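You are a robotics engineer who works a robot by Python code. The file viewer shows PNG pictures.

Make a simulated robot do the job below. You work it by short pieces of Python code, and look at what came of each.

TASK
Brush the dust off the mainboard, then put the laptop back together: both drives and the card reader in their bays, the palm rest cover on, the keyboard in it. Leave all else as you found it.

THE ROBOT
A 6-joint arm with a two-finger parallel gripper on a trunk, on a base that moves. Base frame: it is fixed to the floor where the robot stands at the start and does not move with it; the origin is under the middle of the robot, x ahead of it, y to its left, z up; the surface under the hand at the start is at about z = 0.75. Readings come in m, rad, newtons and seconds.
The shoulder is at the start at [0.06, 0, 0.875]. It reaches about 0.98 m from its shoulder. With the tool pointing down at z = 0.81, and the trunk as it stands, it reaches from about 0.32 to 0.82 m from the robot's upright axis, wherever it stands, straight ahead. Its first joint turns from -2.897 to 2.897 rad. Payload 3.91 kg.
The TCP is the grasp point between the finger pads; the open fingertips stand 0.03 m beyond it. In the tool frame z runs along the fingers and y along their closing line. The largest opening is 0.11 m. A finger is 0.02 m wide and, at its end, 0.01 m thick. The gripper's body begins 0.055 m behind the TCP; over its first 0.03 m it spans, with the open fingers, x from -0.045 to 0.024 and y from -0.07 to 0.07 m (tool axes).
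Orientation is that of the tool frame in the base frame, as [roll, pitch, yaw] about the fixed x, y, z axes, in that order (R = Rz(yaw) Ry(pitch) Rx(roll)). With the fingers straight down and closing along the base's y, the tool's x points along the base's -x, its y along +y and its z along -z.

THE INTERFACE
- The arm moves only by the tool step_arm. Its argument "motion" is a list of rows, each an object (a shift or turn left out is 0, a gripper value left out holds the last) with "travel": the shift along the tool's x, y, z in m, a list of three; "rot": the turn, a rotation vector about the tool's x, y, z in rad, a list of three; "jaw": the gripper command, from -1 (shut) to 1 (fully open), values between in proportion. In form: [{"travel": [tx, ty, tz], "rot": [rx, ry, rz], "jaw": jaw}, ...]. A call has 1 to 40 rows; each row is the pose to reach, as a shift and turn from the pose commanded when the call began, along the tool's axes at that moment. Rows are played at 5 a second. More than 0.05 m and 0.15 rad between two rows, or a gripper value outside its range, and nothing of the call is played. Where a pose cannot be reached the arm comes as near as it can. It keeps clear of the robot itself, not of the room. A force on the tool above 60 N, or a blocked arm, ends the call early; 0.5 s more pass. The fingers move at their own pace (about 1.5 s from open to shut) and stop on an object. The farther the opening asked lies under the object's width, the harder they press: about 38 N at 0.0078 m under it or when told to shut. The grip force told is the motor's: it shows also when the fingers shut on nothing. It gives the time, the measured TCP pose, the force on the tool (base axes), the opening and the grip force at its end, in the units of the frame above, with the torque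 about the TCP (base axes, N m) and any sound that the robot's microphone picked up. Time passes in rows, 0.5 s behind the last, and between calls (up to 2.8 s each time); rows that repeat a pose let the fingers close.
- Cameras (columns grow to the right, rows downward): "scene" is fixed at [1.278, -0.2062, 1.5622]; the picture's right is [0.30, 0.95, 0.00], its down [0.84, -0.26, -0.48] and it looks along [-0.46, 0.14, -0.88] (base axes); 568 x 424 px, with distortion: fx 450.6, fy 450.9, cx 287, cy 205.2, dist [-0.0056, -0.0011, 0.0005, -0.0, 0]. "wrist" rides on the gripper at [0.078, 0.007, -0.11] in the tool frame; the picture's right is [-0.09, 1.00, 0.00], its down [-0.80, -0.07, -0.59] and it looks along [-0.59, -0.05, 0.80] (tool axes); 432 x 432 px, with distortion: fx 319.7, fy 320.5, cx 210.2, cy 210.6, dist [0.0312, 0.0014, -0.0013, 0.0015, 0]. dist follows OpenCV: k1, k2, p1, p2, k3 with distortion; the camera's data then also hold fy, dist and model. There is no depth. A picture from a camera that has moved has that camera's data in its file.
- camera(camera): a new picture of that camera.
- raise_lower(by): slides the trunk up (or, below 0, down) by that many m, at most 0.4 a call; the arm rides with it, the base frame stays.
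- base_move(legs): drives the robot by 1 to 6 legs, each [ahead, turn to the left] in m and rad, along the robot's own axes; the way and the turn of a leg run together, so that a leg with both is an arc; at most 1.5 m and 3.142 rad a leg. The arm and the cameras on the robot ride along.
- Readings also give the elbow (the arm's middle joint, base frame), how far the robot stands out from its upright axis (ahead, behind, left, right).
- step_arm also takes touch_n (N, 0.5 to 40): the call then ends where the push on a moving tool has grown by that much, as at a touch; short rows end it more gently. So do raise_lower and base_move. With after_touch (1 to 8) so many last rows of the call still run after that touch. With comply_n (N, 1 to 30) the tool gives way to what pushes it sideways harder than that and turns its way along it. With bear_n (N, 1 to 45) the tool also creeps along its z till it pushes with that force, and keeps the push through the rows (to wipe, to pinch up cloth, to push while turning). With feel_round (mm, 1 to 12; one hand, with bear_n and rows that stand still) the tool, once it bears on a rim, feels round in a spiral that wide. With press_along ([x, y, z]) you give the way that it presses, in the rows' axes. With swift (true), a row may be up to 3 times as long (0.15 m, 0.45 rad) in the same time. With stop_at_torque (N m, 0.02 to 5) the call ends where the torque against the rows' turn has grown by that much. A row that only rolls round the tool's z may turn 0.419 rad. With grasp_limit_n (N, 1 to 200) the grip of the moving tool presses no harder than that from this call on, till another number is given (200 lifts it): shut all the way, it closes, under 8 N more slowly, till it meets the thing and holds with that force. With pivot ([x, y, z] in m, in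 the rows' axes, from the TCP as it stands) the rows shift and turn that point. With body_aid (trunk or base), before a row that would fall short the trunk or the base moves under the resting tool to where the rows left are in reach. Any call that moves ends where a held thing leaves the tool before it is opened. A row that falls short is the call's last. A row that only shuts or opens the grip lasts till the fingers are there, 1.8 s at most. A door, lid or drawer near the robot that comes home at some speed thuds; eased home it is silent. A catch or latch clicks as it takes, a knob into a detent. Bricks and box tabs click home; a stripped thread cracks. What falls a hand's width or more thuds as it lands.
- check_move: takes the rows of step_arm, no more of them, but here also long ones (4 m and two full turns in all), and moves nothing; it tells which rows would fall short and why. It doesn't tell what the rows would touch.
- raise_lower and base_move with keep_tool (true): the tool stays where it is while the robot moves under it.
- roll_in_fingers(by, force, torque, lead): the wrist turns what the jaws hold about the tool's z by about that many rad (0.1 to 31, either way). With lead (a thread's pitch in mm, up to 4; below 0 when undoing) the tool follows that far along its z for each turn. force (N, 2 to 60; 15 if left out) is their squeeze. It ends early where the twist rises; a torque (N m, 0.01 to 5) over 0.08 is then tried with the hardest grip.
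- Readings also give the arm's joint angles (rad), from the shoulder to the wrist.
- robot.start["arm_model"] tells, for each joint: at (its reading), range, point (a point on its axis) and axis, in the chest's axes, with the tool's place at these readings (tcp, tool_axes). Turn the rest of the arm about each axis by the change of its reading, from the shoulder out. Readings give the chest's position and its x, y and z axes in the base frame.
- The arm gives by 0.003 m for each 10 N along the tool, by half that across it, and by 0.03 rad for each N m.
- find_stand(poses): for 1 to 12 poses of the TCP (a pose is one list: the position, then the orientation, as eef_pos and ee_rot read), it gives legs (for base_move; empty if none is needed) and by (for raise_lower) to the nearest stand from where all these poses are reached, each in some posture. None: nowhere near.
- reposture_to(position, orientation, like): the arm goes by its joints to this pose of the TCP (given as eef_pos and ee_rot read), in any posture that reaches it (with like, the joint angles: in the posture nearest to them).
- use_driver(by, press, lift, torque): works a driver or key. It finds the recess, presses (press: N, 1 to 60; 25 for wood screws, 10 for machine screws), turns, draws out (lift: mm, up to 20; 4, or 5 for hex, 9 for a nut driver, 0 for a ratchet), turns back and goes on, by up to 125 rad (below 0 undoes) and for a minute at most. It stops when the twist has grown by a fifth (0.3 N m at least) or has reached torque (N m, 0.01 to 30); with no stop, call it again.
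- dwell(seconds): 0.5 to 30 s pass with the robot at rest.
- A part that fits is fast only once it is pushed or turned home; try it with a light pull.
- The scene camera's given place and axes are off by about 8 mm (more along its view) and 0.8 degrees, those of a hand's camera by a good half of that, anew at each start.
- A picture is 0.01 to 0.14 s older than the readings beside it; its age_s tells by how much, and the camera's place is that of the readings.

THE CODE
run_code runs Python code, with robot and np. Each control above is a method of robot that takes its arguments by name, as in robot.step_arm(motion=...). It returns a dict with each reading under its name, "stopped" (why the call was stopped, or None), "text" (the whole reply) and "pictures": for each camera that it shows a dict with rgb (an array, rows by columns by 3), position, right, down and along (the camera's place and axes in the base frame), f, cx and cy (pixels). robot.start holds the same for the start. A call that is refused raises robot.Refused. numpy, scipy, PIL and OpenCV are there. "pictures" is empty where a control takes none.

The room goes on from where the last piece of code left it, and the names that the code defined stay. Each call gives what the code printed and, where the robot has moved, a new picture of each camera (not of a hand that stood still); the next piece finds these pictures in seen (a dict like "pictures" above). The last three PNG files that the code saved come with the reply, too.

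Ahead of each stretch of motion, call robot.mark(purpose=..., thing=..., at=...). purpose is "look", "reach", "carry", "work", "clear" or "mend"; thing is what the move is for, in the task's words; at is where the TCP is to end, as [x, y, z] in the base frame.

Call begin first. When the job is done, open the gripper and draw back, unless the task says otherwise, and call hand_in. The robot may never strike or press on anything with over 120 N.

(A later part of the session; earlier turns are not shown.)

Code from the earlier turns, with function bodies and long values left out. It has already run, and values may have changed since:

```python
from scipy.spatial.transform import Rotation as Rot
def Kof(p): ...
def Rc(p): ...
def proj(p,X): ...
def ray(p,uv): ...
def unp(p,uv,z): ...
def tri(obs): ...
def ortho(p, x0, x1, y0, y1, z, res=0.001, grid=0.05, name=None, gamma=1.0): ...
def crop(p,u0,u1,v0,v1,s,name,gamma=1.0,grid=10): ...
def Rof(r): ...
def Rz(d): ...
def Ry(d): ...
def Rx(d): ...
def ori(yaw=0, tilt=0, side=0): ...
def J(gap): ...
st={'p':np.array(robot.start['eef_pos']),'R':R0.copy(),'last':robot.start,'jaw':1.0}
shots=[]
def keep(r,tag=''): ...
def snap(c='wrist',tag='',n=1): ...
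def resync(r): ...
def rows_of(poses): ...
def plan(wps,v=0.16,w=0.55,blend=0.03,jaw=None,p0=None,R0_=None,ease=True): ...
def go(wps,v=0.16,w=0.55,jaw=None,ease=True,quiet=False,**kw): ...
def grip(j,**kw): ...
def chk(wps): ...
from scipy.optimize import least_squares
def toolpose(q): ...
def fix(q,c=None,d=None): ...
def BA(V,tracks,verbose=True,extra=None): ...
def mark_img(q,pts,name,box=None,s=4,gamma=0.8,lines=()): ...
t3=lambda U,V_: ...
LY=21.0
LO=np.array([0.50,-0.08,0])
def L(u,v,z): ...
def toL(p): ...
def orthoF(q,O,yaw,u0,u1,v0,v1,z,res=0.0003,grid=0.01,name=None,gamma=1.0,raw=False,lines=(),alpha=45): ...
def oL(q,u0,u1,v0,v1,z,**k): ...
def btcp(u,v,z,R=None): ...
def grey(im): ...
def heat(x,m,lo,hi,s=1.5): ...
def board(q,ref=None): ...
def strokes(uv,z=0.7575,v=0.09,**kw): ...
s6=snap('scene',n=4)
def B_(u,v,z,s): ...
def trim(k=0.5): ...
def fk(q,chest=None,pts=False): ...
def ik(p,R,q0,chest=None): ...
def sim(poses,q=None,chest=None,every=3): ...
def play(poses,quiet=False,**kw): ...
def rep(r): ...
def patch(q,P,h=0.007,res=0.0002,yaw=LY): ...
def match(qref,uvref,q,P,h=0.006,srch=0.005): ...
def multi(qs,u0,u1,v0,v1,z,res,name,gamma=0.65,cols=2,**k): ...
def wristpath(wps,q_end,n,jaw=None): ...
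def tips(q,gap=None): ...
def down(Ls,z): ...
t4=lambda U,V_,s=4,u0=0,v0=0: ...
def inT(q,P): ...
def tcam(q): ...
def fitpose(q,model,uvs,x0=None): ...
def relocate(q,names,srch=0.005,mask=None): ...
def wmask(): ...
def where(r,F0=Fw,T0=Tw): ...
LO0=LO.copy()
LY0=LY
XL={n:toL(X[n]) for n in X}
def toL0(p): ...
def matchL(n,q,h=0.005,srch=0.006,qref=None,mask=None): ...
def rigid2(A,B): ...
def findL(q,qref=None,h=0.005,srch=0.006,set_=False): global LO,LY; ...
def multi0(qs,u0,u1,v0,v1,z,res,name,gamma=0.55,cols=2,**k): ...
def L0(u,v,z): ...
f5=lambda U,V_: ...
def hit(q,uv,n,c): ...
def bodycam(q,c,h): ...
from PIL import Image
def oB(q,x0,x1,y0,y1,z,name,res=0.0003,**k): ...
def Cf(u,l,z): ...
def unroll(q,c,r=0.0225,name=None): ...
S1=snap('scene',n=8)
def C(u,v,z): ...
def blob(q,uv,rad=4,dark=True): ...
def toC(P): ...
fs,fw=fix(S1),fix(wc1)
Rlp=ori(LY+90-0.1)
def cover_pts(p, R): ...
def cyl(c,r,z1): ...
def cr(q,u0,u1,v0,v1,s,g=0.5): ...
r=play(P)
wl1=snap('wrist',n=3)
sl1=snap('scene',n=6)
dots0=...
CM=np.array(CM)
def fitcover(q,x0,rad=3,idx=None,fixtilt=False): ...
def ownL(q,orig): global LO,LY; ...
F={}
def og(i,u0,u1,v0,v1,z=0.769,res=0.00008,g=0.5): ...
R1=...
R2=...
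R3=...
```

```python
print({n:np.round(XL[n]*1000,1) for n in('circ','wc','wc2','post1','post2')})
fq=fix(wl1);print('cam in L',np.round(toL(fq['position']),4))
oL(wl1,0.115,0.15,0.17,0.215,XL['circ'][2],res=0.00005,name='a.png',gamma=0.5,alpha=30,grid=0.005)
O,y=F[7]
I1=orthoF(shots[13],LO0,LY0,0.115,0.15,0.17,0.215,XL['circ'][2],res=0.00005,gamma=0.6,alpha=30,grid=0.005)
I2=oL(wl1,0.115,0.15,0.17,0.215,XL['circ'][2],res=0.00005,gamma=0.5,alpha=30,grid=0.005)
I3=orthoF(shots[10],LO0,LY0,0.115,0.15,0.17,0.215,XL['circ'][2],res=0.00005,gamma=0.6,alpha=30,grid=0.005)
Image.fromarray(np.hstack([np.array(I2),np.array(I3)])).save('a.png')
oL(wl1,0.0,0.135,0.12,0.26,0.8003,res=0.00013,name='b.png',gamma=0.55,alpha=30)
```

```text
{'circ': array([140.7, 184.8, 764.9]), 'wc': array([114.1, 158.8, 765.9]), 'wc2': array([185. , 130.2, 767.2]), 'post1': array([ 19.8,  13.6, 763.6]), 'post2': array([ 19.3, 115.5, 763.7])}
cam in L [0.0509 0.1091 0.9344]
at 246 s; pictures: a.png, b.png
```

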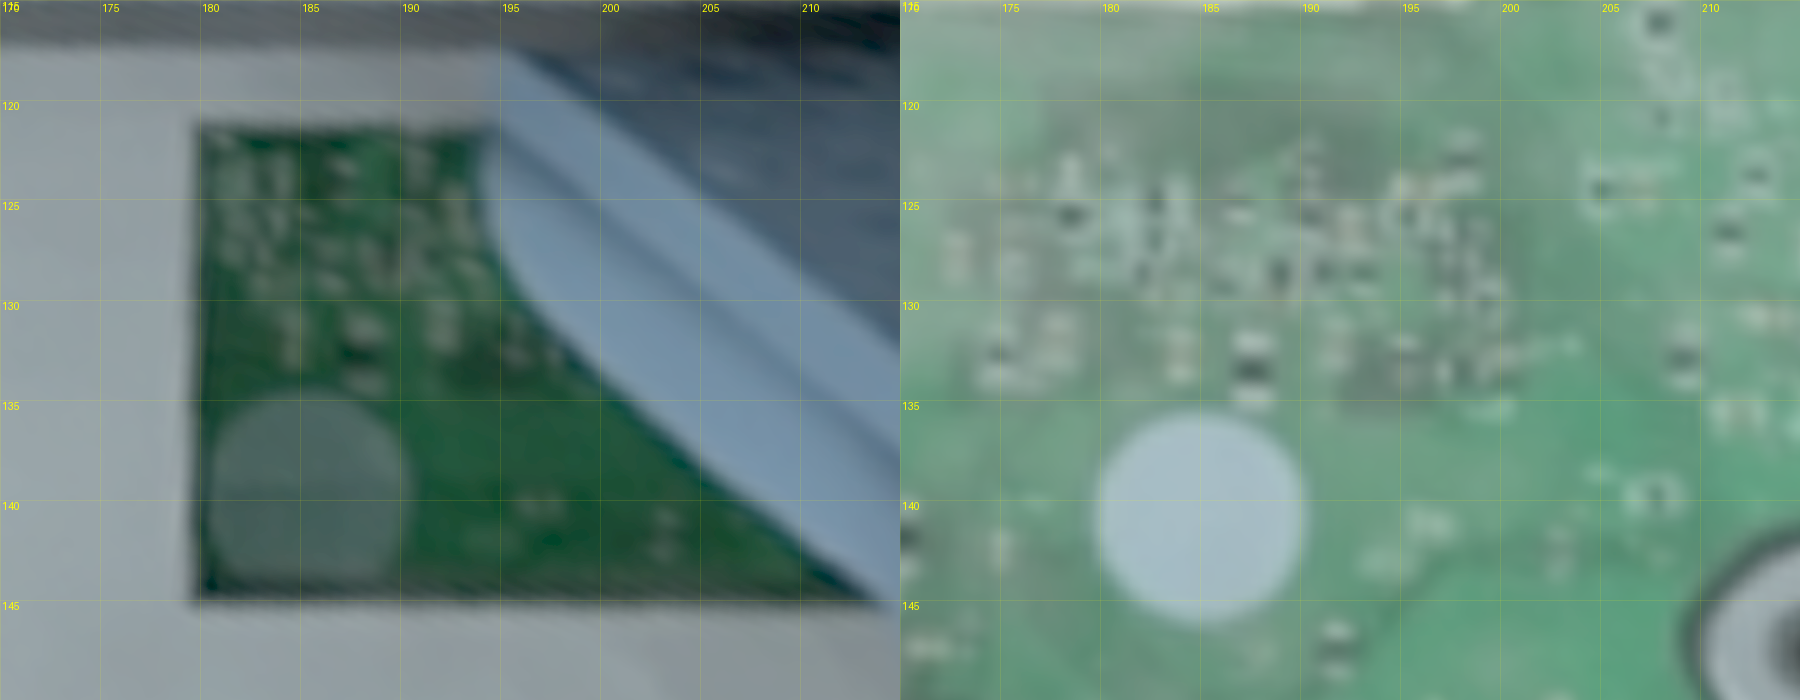

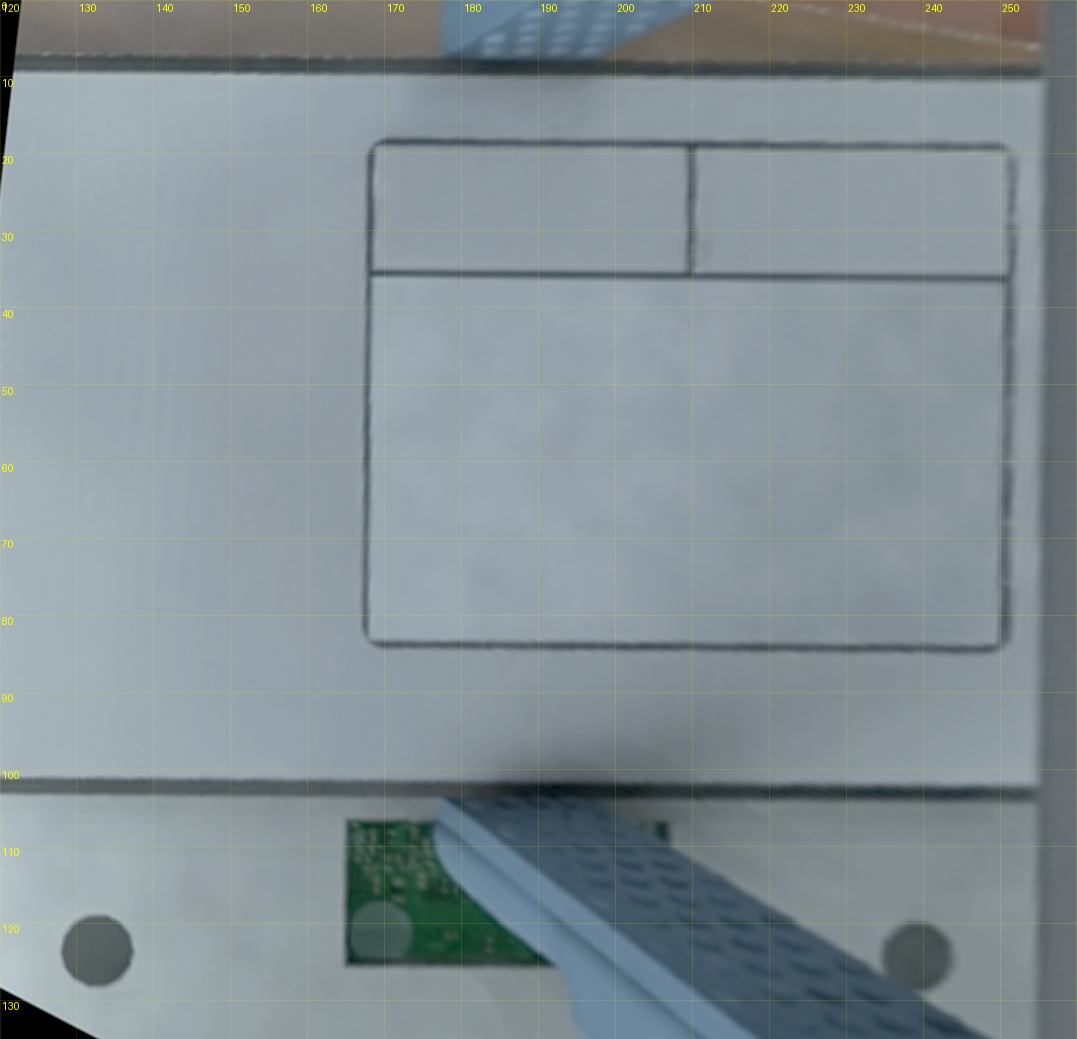

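```python
pm=np.array(r['eef_pos']);Rm=Rof(r)
print(np.round(toL(st['p'])*1000,1),np.round(toL(pm)*1000,1), np.round(np.degrees(Rot.from_matrix(Rz(LY).T@Rm@Rlp.T@Rz(LY)).as_rotvec()),2),np.round(np.degrees(Rot.from_matrix(Rz(LY).T@st['R']@Rlp.T@Rz(LY)).as_rotvec()),2))
Rl2=Rz(0.25)@Rm
pt=pm+Rz(LY)@np.array([0.0033,-0.0011,-0.019])
st['p']=pm.copy();st['R']=Rm.copy()
r=go([(pt,Rl2,0.025)],touch_n=4)
wl2=snap('wrist',n=3);sl2=snap('scene',n=6)
zt=r['eef_pos'][2]-0.0269
x2=fitcover(sl2,[0.011,0.188,zt,0,0,-0.3]);x2b=fitcover(sl2,[0.011,0.188,zt,0,0,-0.3],fixtilt=True)
oL(sl2,-0.02,0.29,-0.04,0.42,zt,res=0.00033,name='a.png',gamma=0.55,alpha=30)
I1=oL(wl2,0.0,0.135,0.12,0.26,zt,res=0.00015,gamma=0.55,alpha=30)
I2=oL(wl2,0.105,0.15,0.16,0.205,XL['circ'][2],res=0.00005,gamma=0.5,alpha=30,grid=0.005)
Image.fromarray(np.hstack([np.array(I1)[:899],np.array(I2)[:899]])).save('b.png')
```

```text
[ 55.9 188.  827.7] [ 55.7 188.7 827.2] [-0.06  0.15 -0.37] [-0.02  0.06 -0.15]
t 248.0 pos [0.4915, 0.1128, 0.8114] rot [3.141, 0.0, -1.18] F [-2.3, -0.2, -1.1] T [-0.07, 0.12, -0.12] gap 0.096 grip 37.5 stop stopped in row 6: the force on the tool changed by as much a
front mid in L (mm) [  9.7 189.1 783.4] rx ry rz [-0.24 -0.   -0.32] rms px 0.073
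front mid in L (mm) [ 10.4 188.5 784.5] rx ry rz [-0.01  0.   -0.39] rms px 0.129
at 248 s; pictures: scene, wrist, a.png, b.png
```

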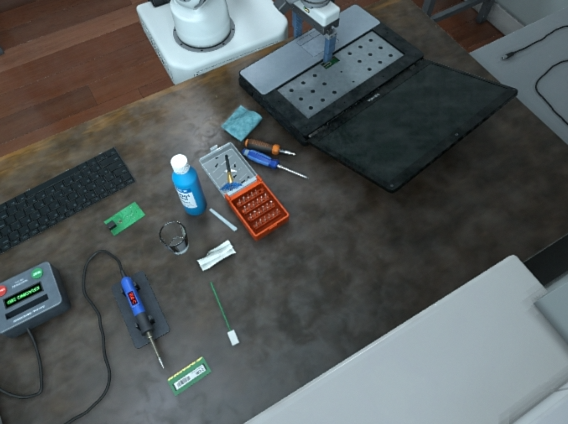

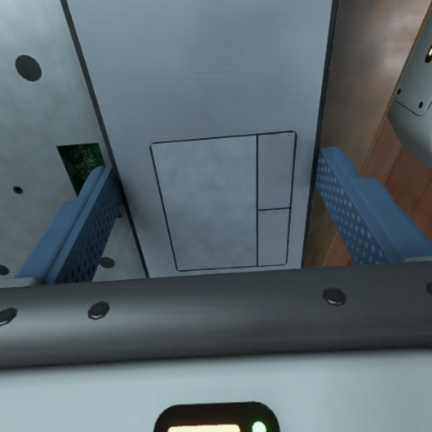

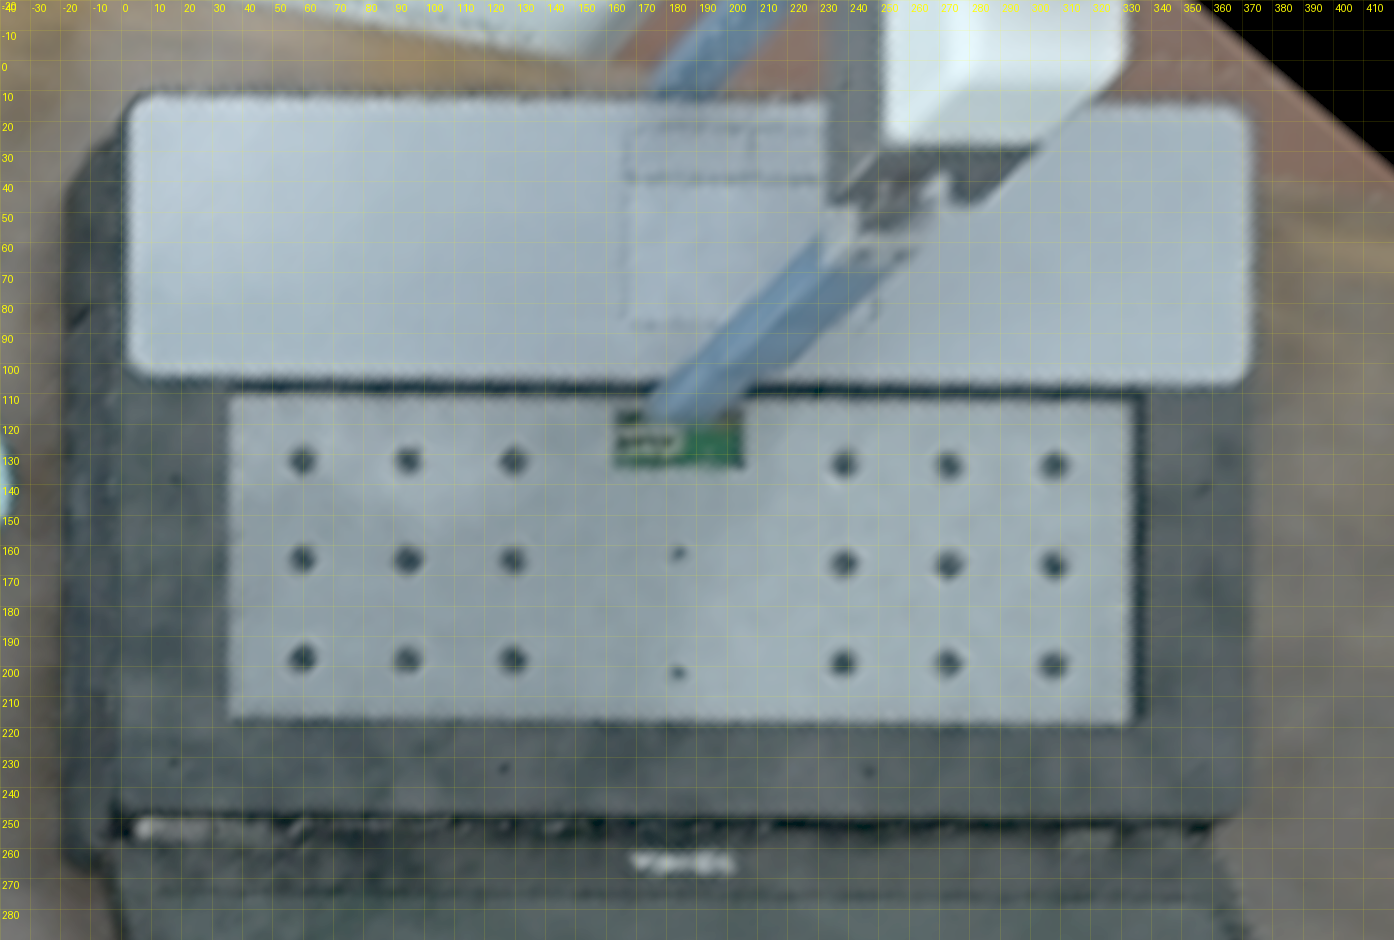

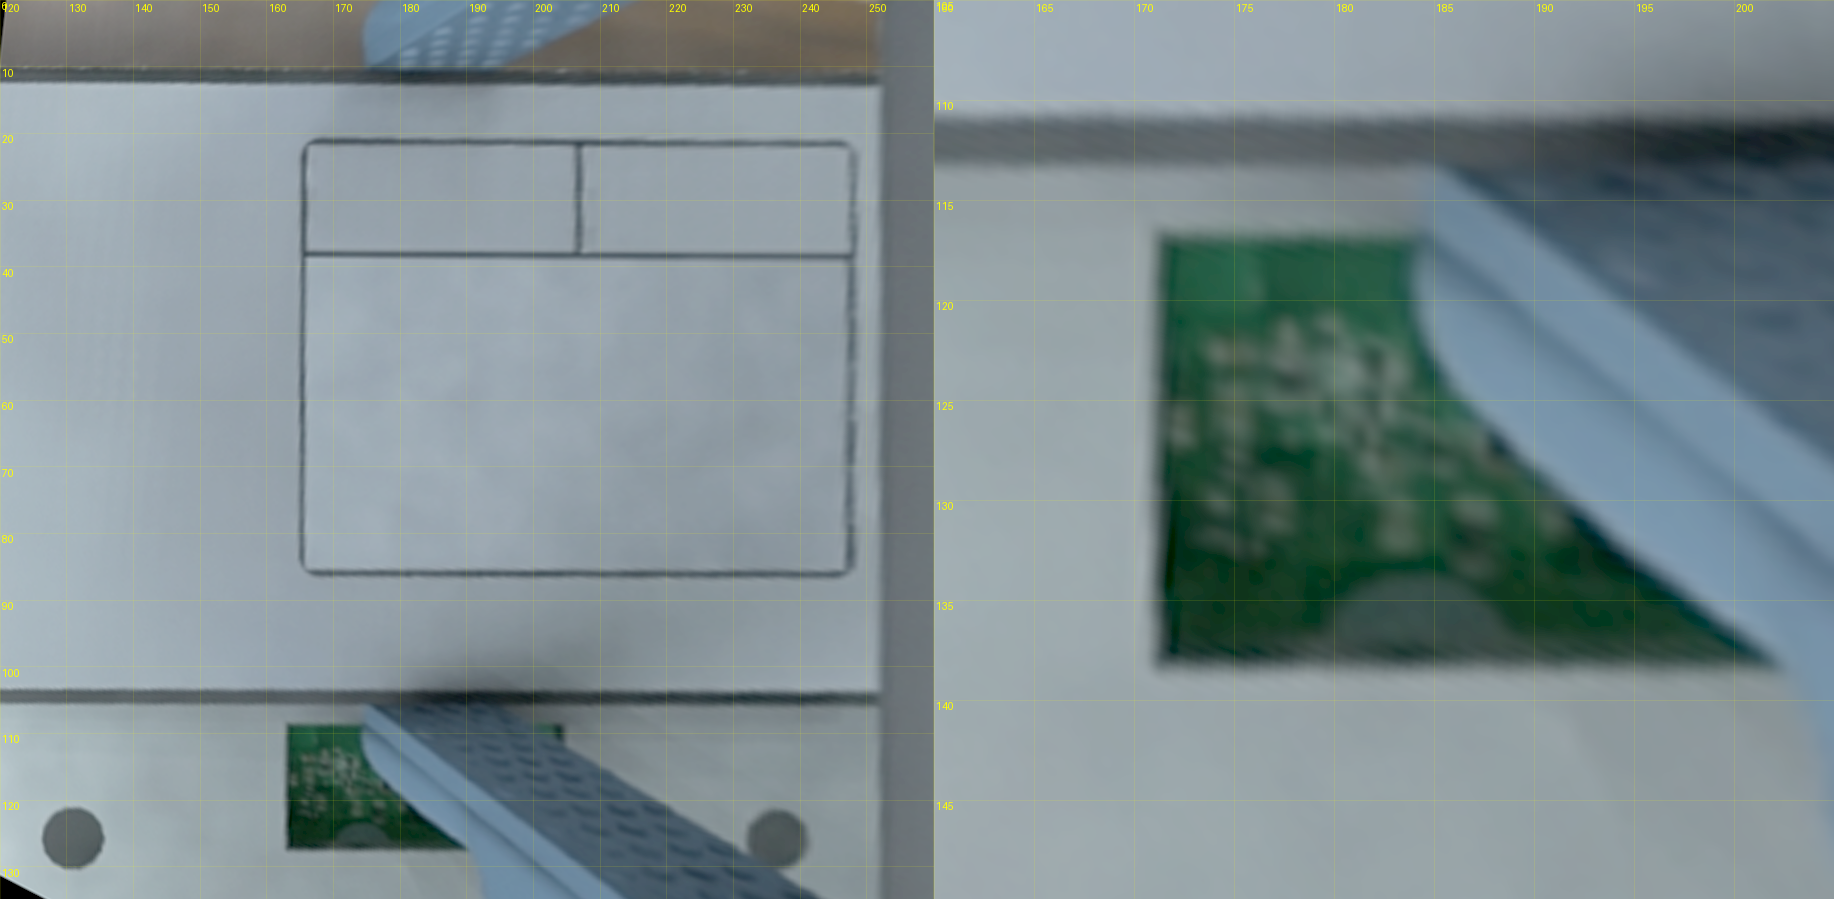

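```python
rr=[robot.camera(camera='wrist') for i in range(12)]
print(rr[0]['text'][:600])
if 'wrist_force' in rr[0]:
    Fm=np.mean([x['wrist_force'] for x in rr],0);Tm=np.mean([x['ft_torque'] for x in rr],0);print(np.std([x['wrist_force'] for x in rr],0))
    print('F in L',np.round(Rz(LY).T@Fm,2),'T in L',np.round(Rz(LY).T@Tm,3))
def big(q,u0,u1,v0,v1,s,g=0.45): return cr(q,u0,u1,v0,v1,s,g)
A=np.hstack([big(shots[20],0,216,0,280,3),big(shots[22],0,216,0,280,3),big(shots[23],0,216,0,280,3)])
Image.fromarray(A).save('a.png')
Image.fromarray(big(shots[25],0,432,0,290,4)).save('b.png')
Image.fromarray(np.vstack([big(S1,280,440,50,160,9),big(sl2,280,440,50,160,9)])).save('c.png')
```

```text
taken
at 248 s; pictures: a.png, b.png, c.png
```

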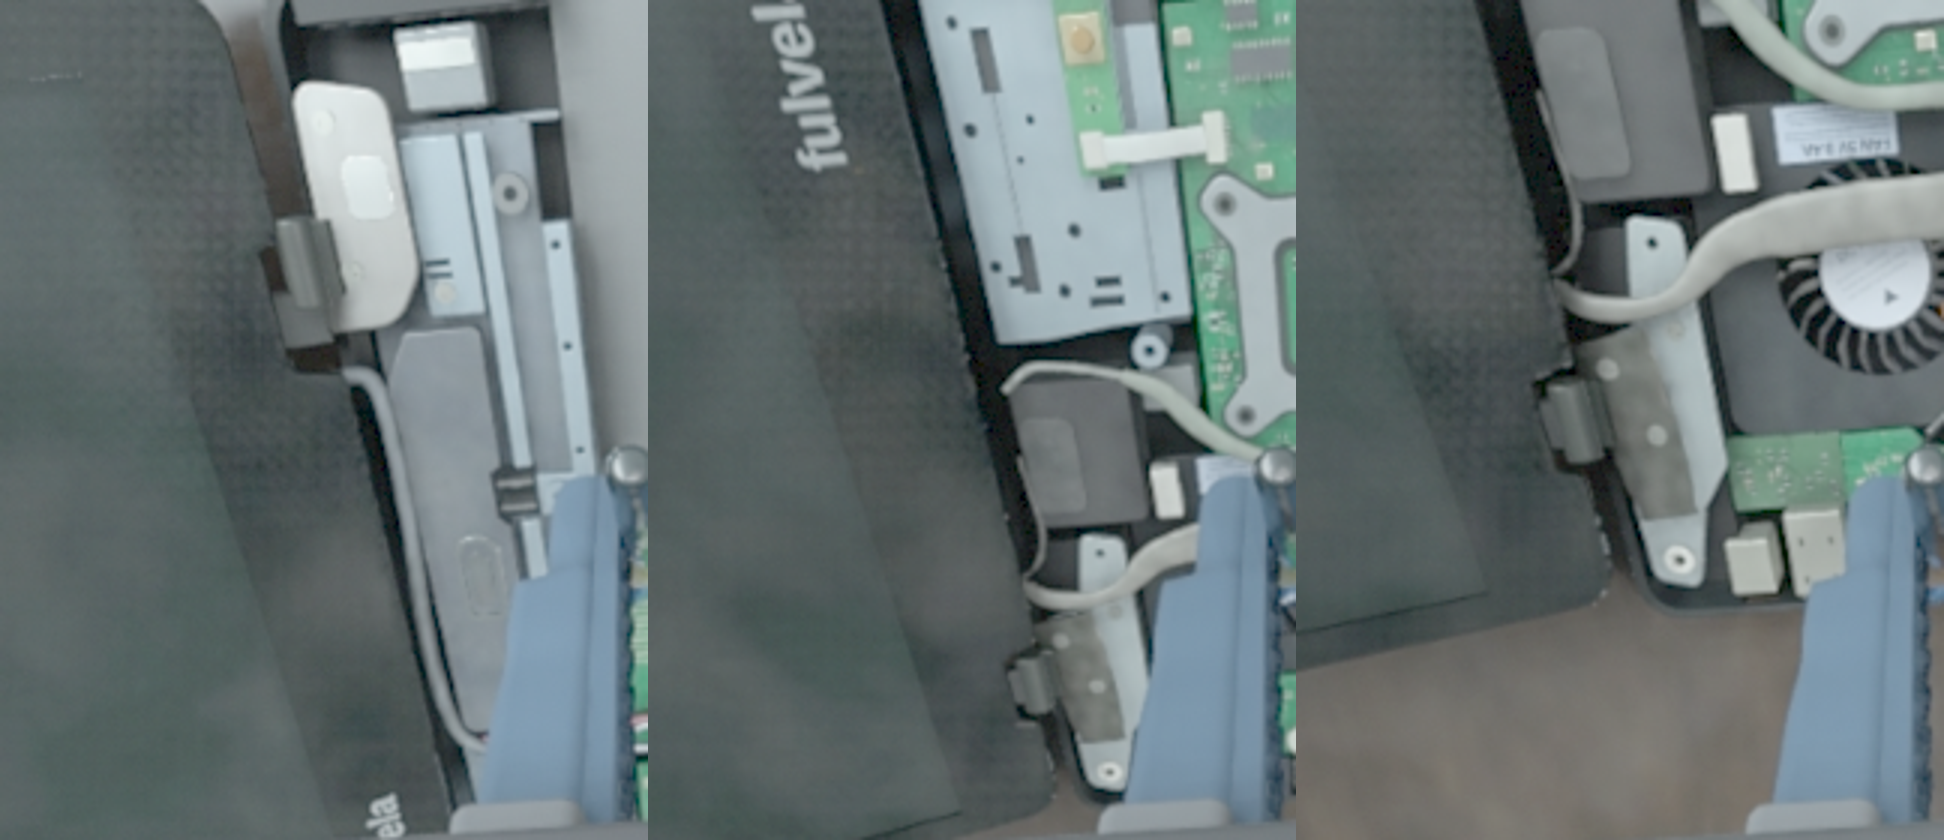

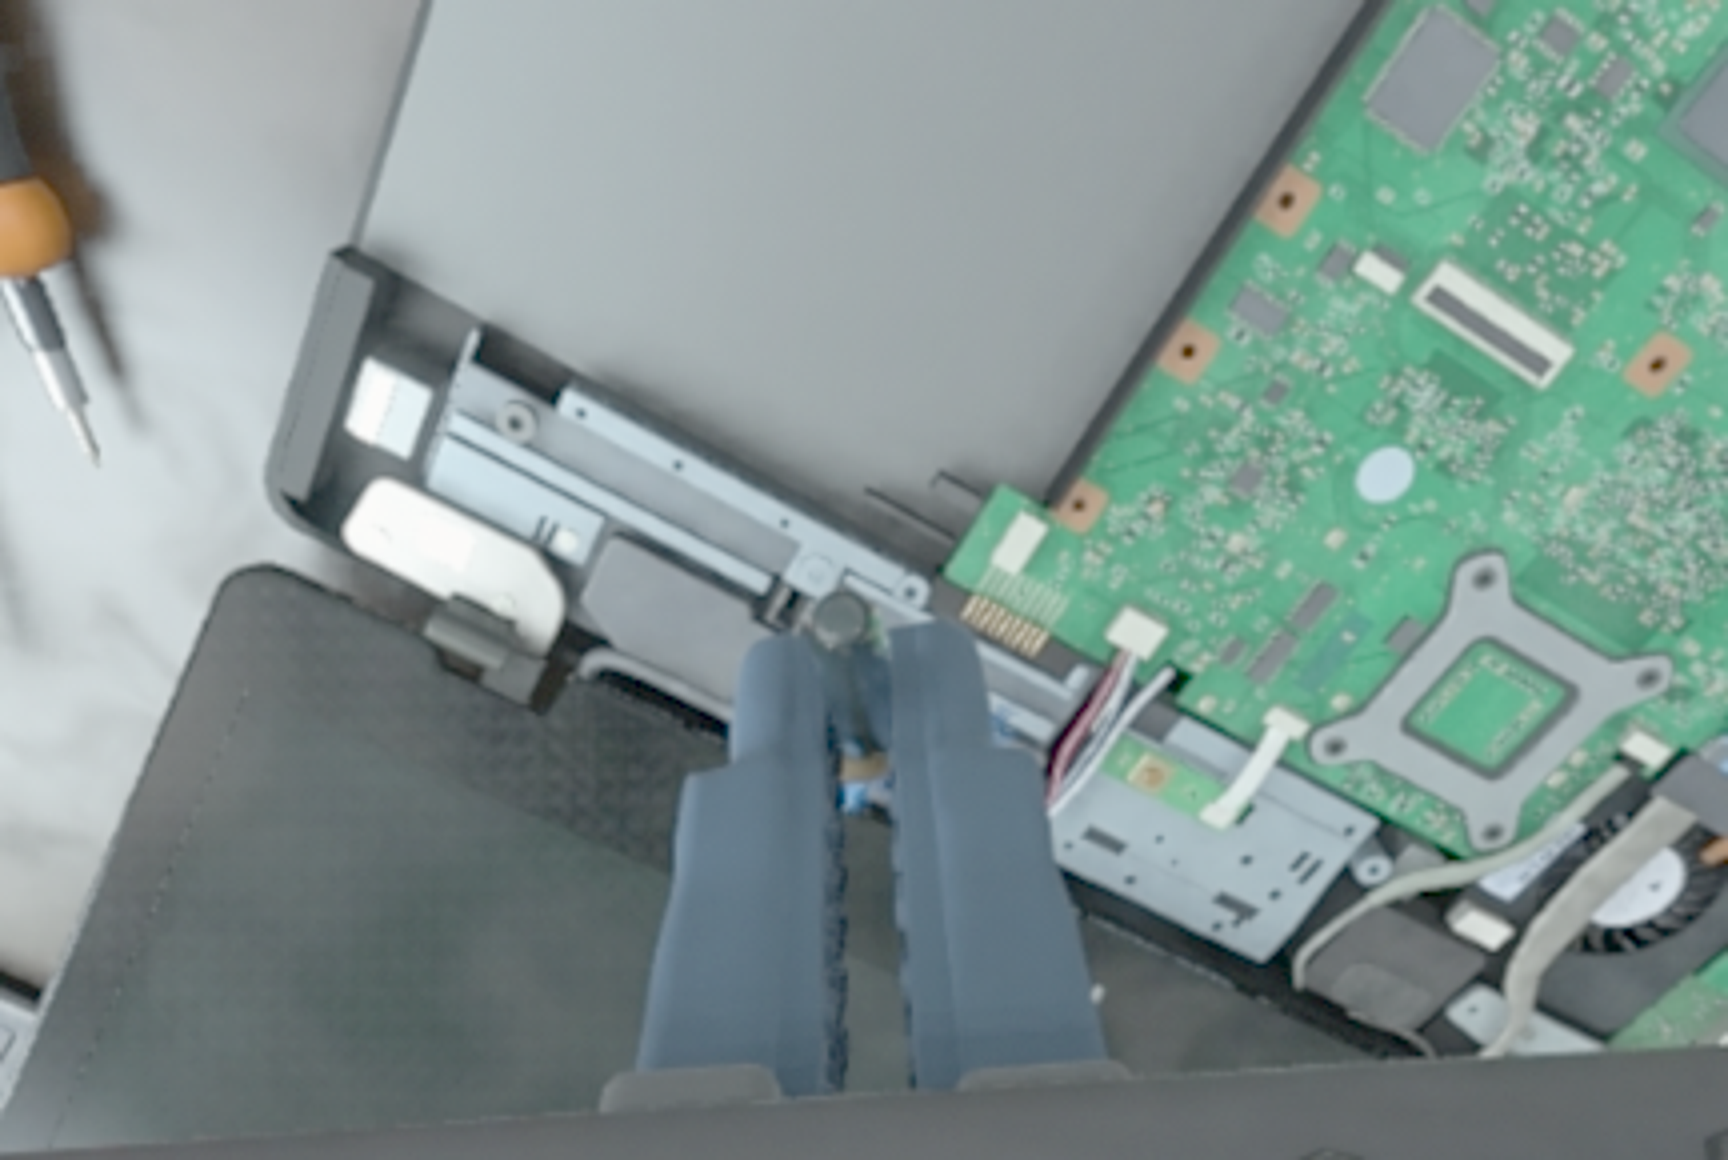

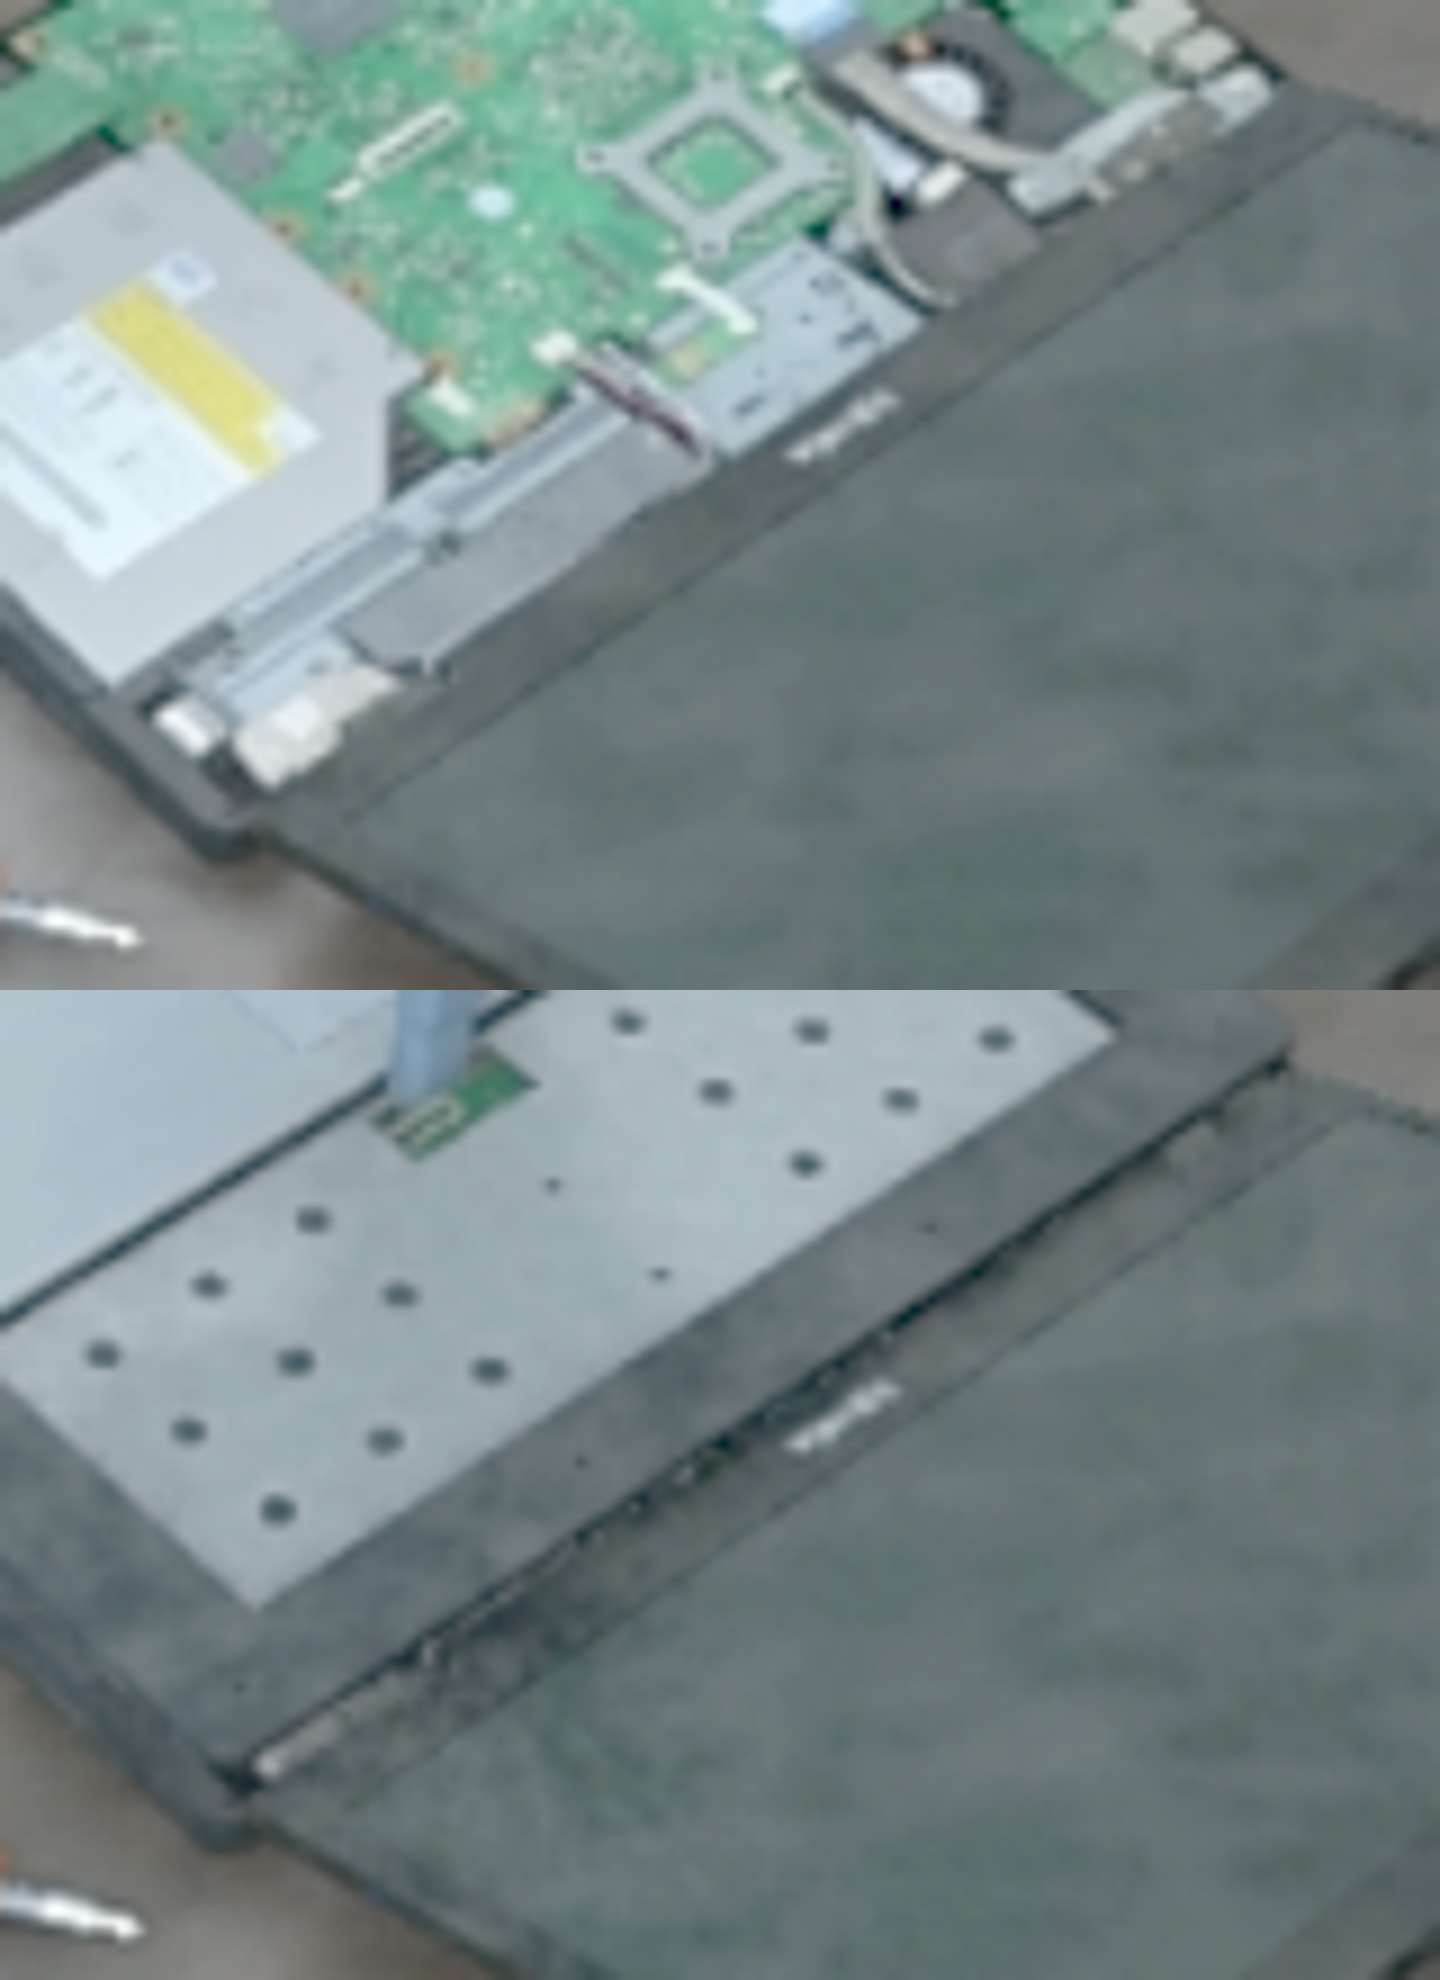

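```python
def FT(r,F0=np.array([0,0,-2.15]),T0=None):
    F=np.array(r.get('mean force',r['wrist_force']))-F0;T=Rz(LY).T@np.array(r['ft_torque'])-(np.array([0.01,0.125,0]) if T0 is None else T0)
    print('tcp L',np.round(toL(r['eef_pos'])*1000,1),'dF L',np.round(Rz(LY).T@F,2),'dT L',np.round(T,3))
FT(r)
pm=st['p'].copy();st['R']=Rl2.copy()
p1=pm+Rz(LY)@np.array([-0.0015,0,-0.001]);p2=pm+Rz(LY)@np.array([-0.0015,0,-0.013])
r=go([(p1,Rl2,0.006),(p2,Rl2,0.008)],touch_n=4,ease=False)
FT(r)
wl3=snap('wrist',n=3);sl3=snap('scene',n=6)
zt=r['eef_pos'][2]-0.0269
x3=fitcover(sl3,[0.009,0.188,zt,0,0,-0.3]);x3b=fitcover(sl3,[0.009,0.188,zt,0,0,-0.3],fixtilt=True)
Image.fromarray(big(sl3,230,440,0,160,7,0.5)).save('a.png')
I1=oL(wl3,0.0,0.135,0.12,0.26,zt,res=0.00015,gamma=0.55,alpha=30)
I2=oL(wl3,0.105,0.15,0.16,0.205,XL['circ'][2],res=0.00005,gamma=0.5,alpha=30,grid=0.005)
Image.fromarray(np.hstack([np.array(I1)[:899],np.array(I2)[:899]])).save('b.png')
```

```text
tcp L [ 59.4 187.2 811.4] dF L [-2.2   0.7   1.05] dT L [-0.029  0.013 -0.12 ]
t 250.2 pos [0.4891, 0.1125, 0.8044] rot [-3.122, 0.002, -1.181] F [0.5, 0.3, -0.9] T [0.28, -0.08, -0.06] gap 0.0961 grip 37.7 stop stopped in row 8: the force on the tool changed by as much a
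tcp L [ 57.1 187.9 804.4] dF L [0.58 0.09 1.25] dT L [ 0.218 -0.306 -0.06 ]
front mid in L (mm) [  9.  189.4 775.9] rx ry rz [-0.1  -0.85 -0.2 ] rms px 0.103
front mid in L (mm) [  8.6 189.9 777.5] rx ry rz [-0.   -0.   -0.21] rms px 0.153
at 250 s; pictures: scene, wrist, a.png, b.png
```

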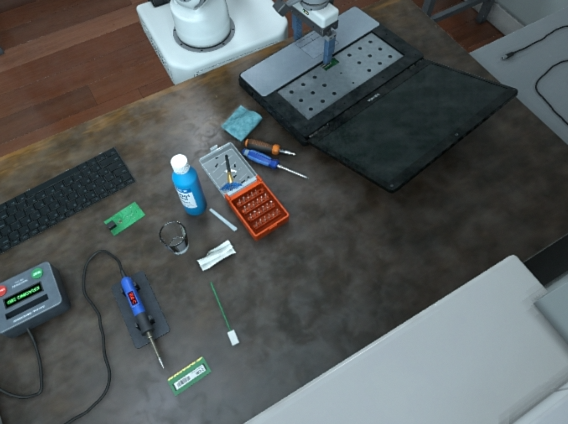

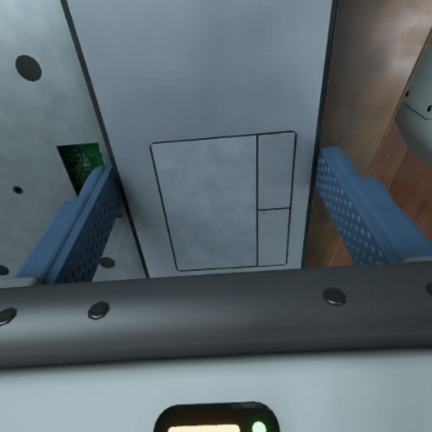

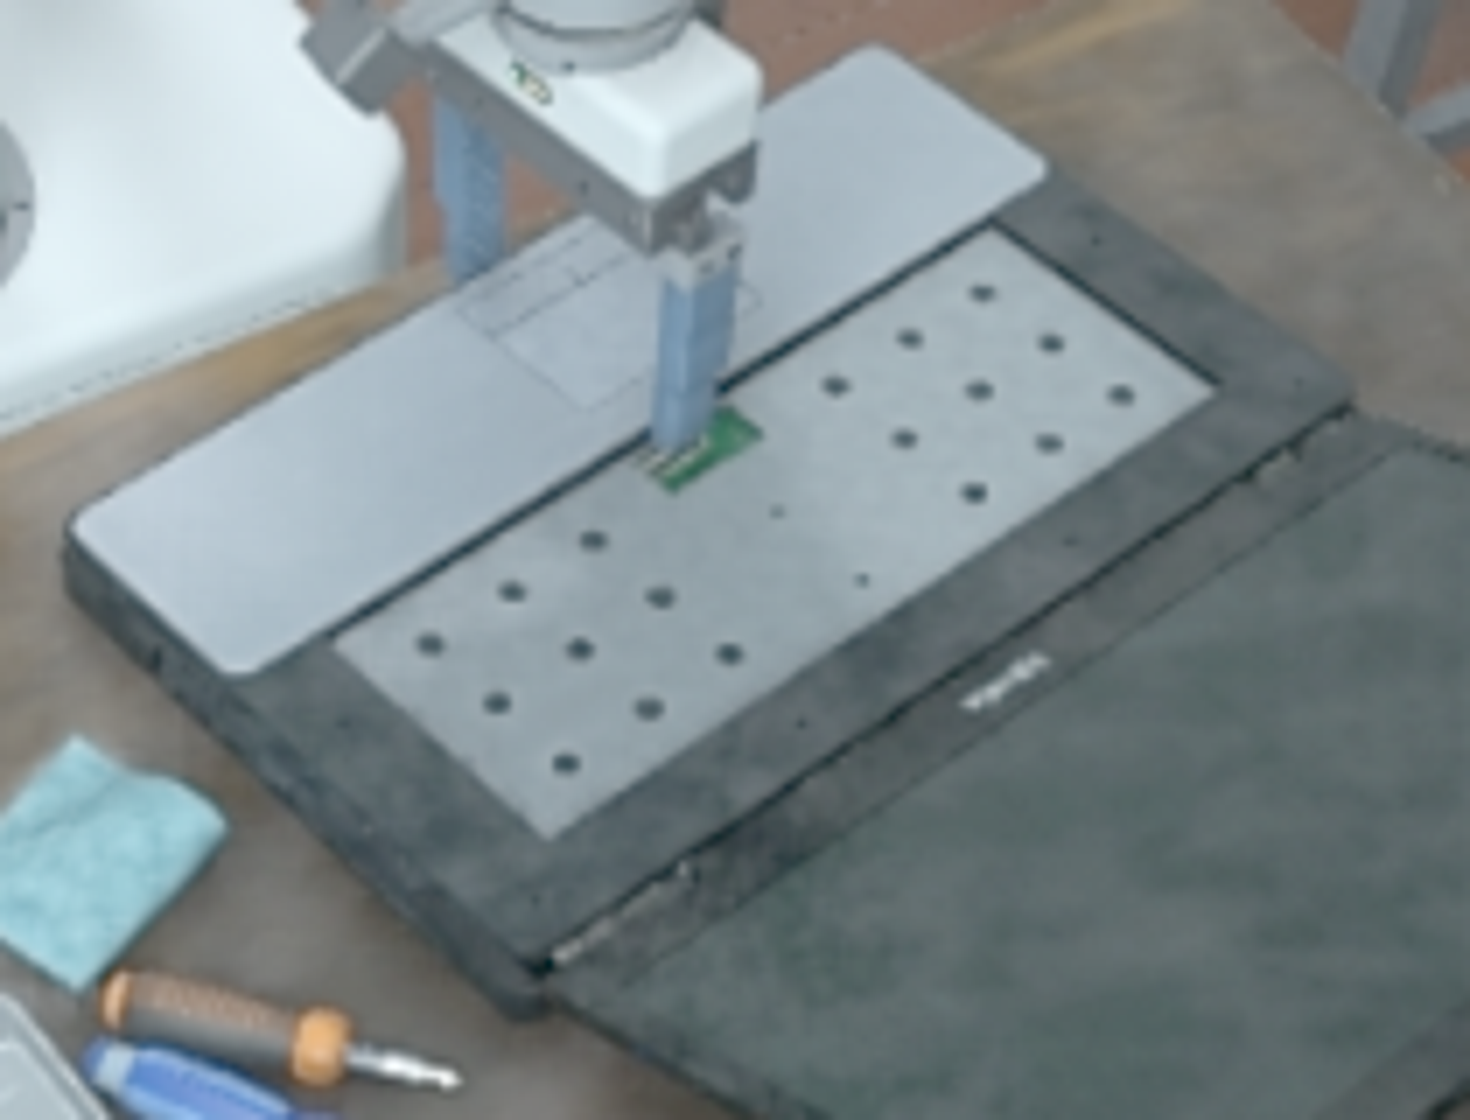

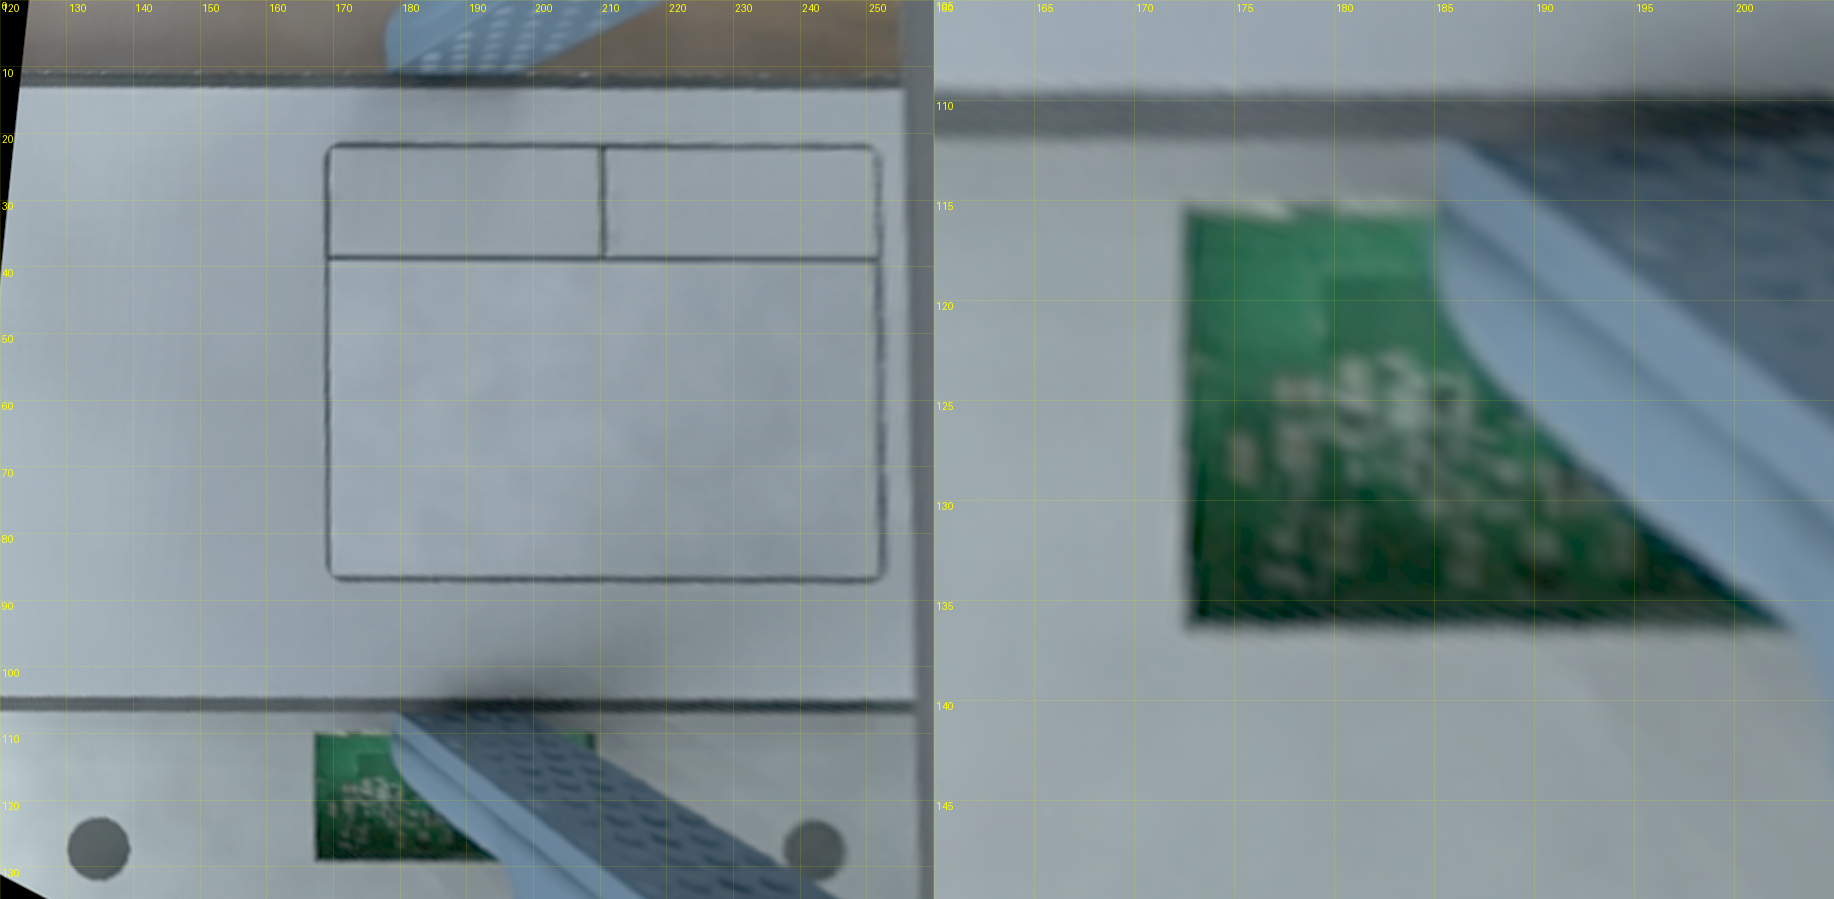

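```python
def og2(q,O,y,u0,v0,z,w=0.045,h=0.05,res=0.0001,g=0.45):
    return np.array(orthoF(q,O,y,u0,u0+h,v0,v0+w,z,res=res,gamma=g,alpha=30,grid=0.005))[:int(h/res)-1,:int(w/res)-1]
print([ (i,np.round(toL0(fix(shots[i])['position']),4)) for i in (20,22,23,25)], np.round(toL0(fix(s6)['position']),4))
z=0.770
R1=np.hstack([og2(shots[22],LO0,LY0,0.225,0.30,z,w=0.06),og2(shots[23],LO0,LY0,0.225,0.30,z,w=0.06),og2(s6,LO0,LY0,0.225,0.30,z,w=0.06)])
R2=np.hstack([og2(shots[20],LO0,LY0,0.225,0.01,z,w=0.06),og2(shots[25],LO0,LY0,0.225,0.01,z,w=0.06),og2(s6,LO0,LY0,0.225,0.01,z,w=0.06)])
Image.fromarray(np.vstack([R1,R2])).save('a.png')
```

```text
[(20, array([0.1823, 0.0144, 0.9733])), (22, array([0.1758, 0.1899, 0.9879])), (23, array([0.1724, 0.2656, 0.9727])), (25, array([0.1233, 0.0569, 1.0117]))] [ 0.6829 -0.386   1.5459]
at 250 s; pictures: a.png
```

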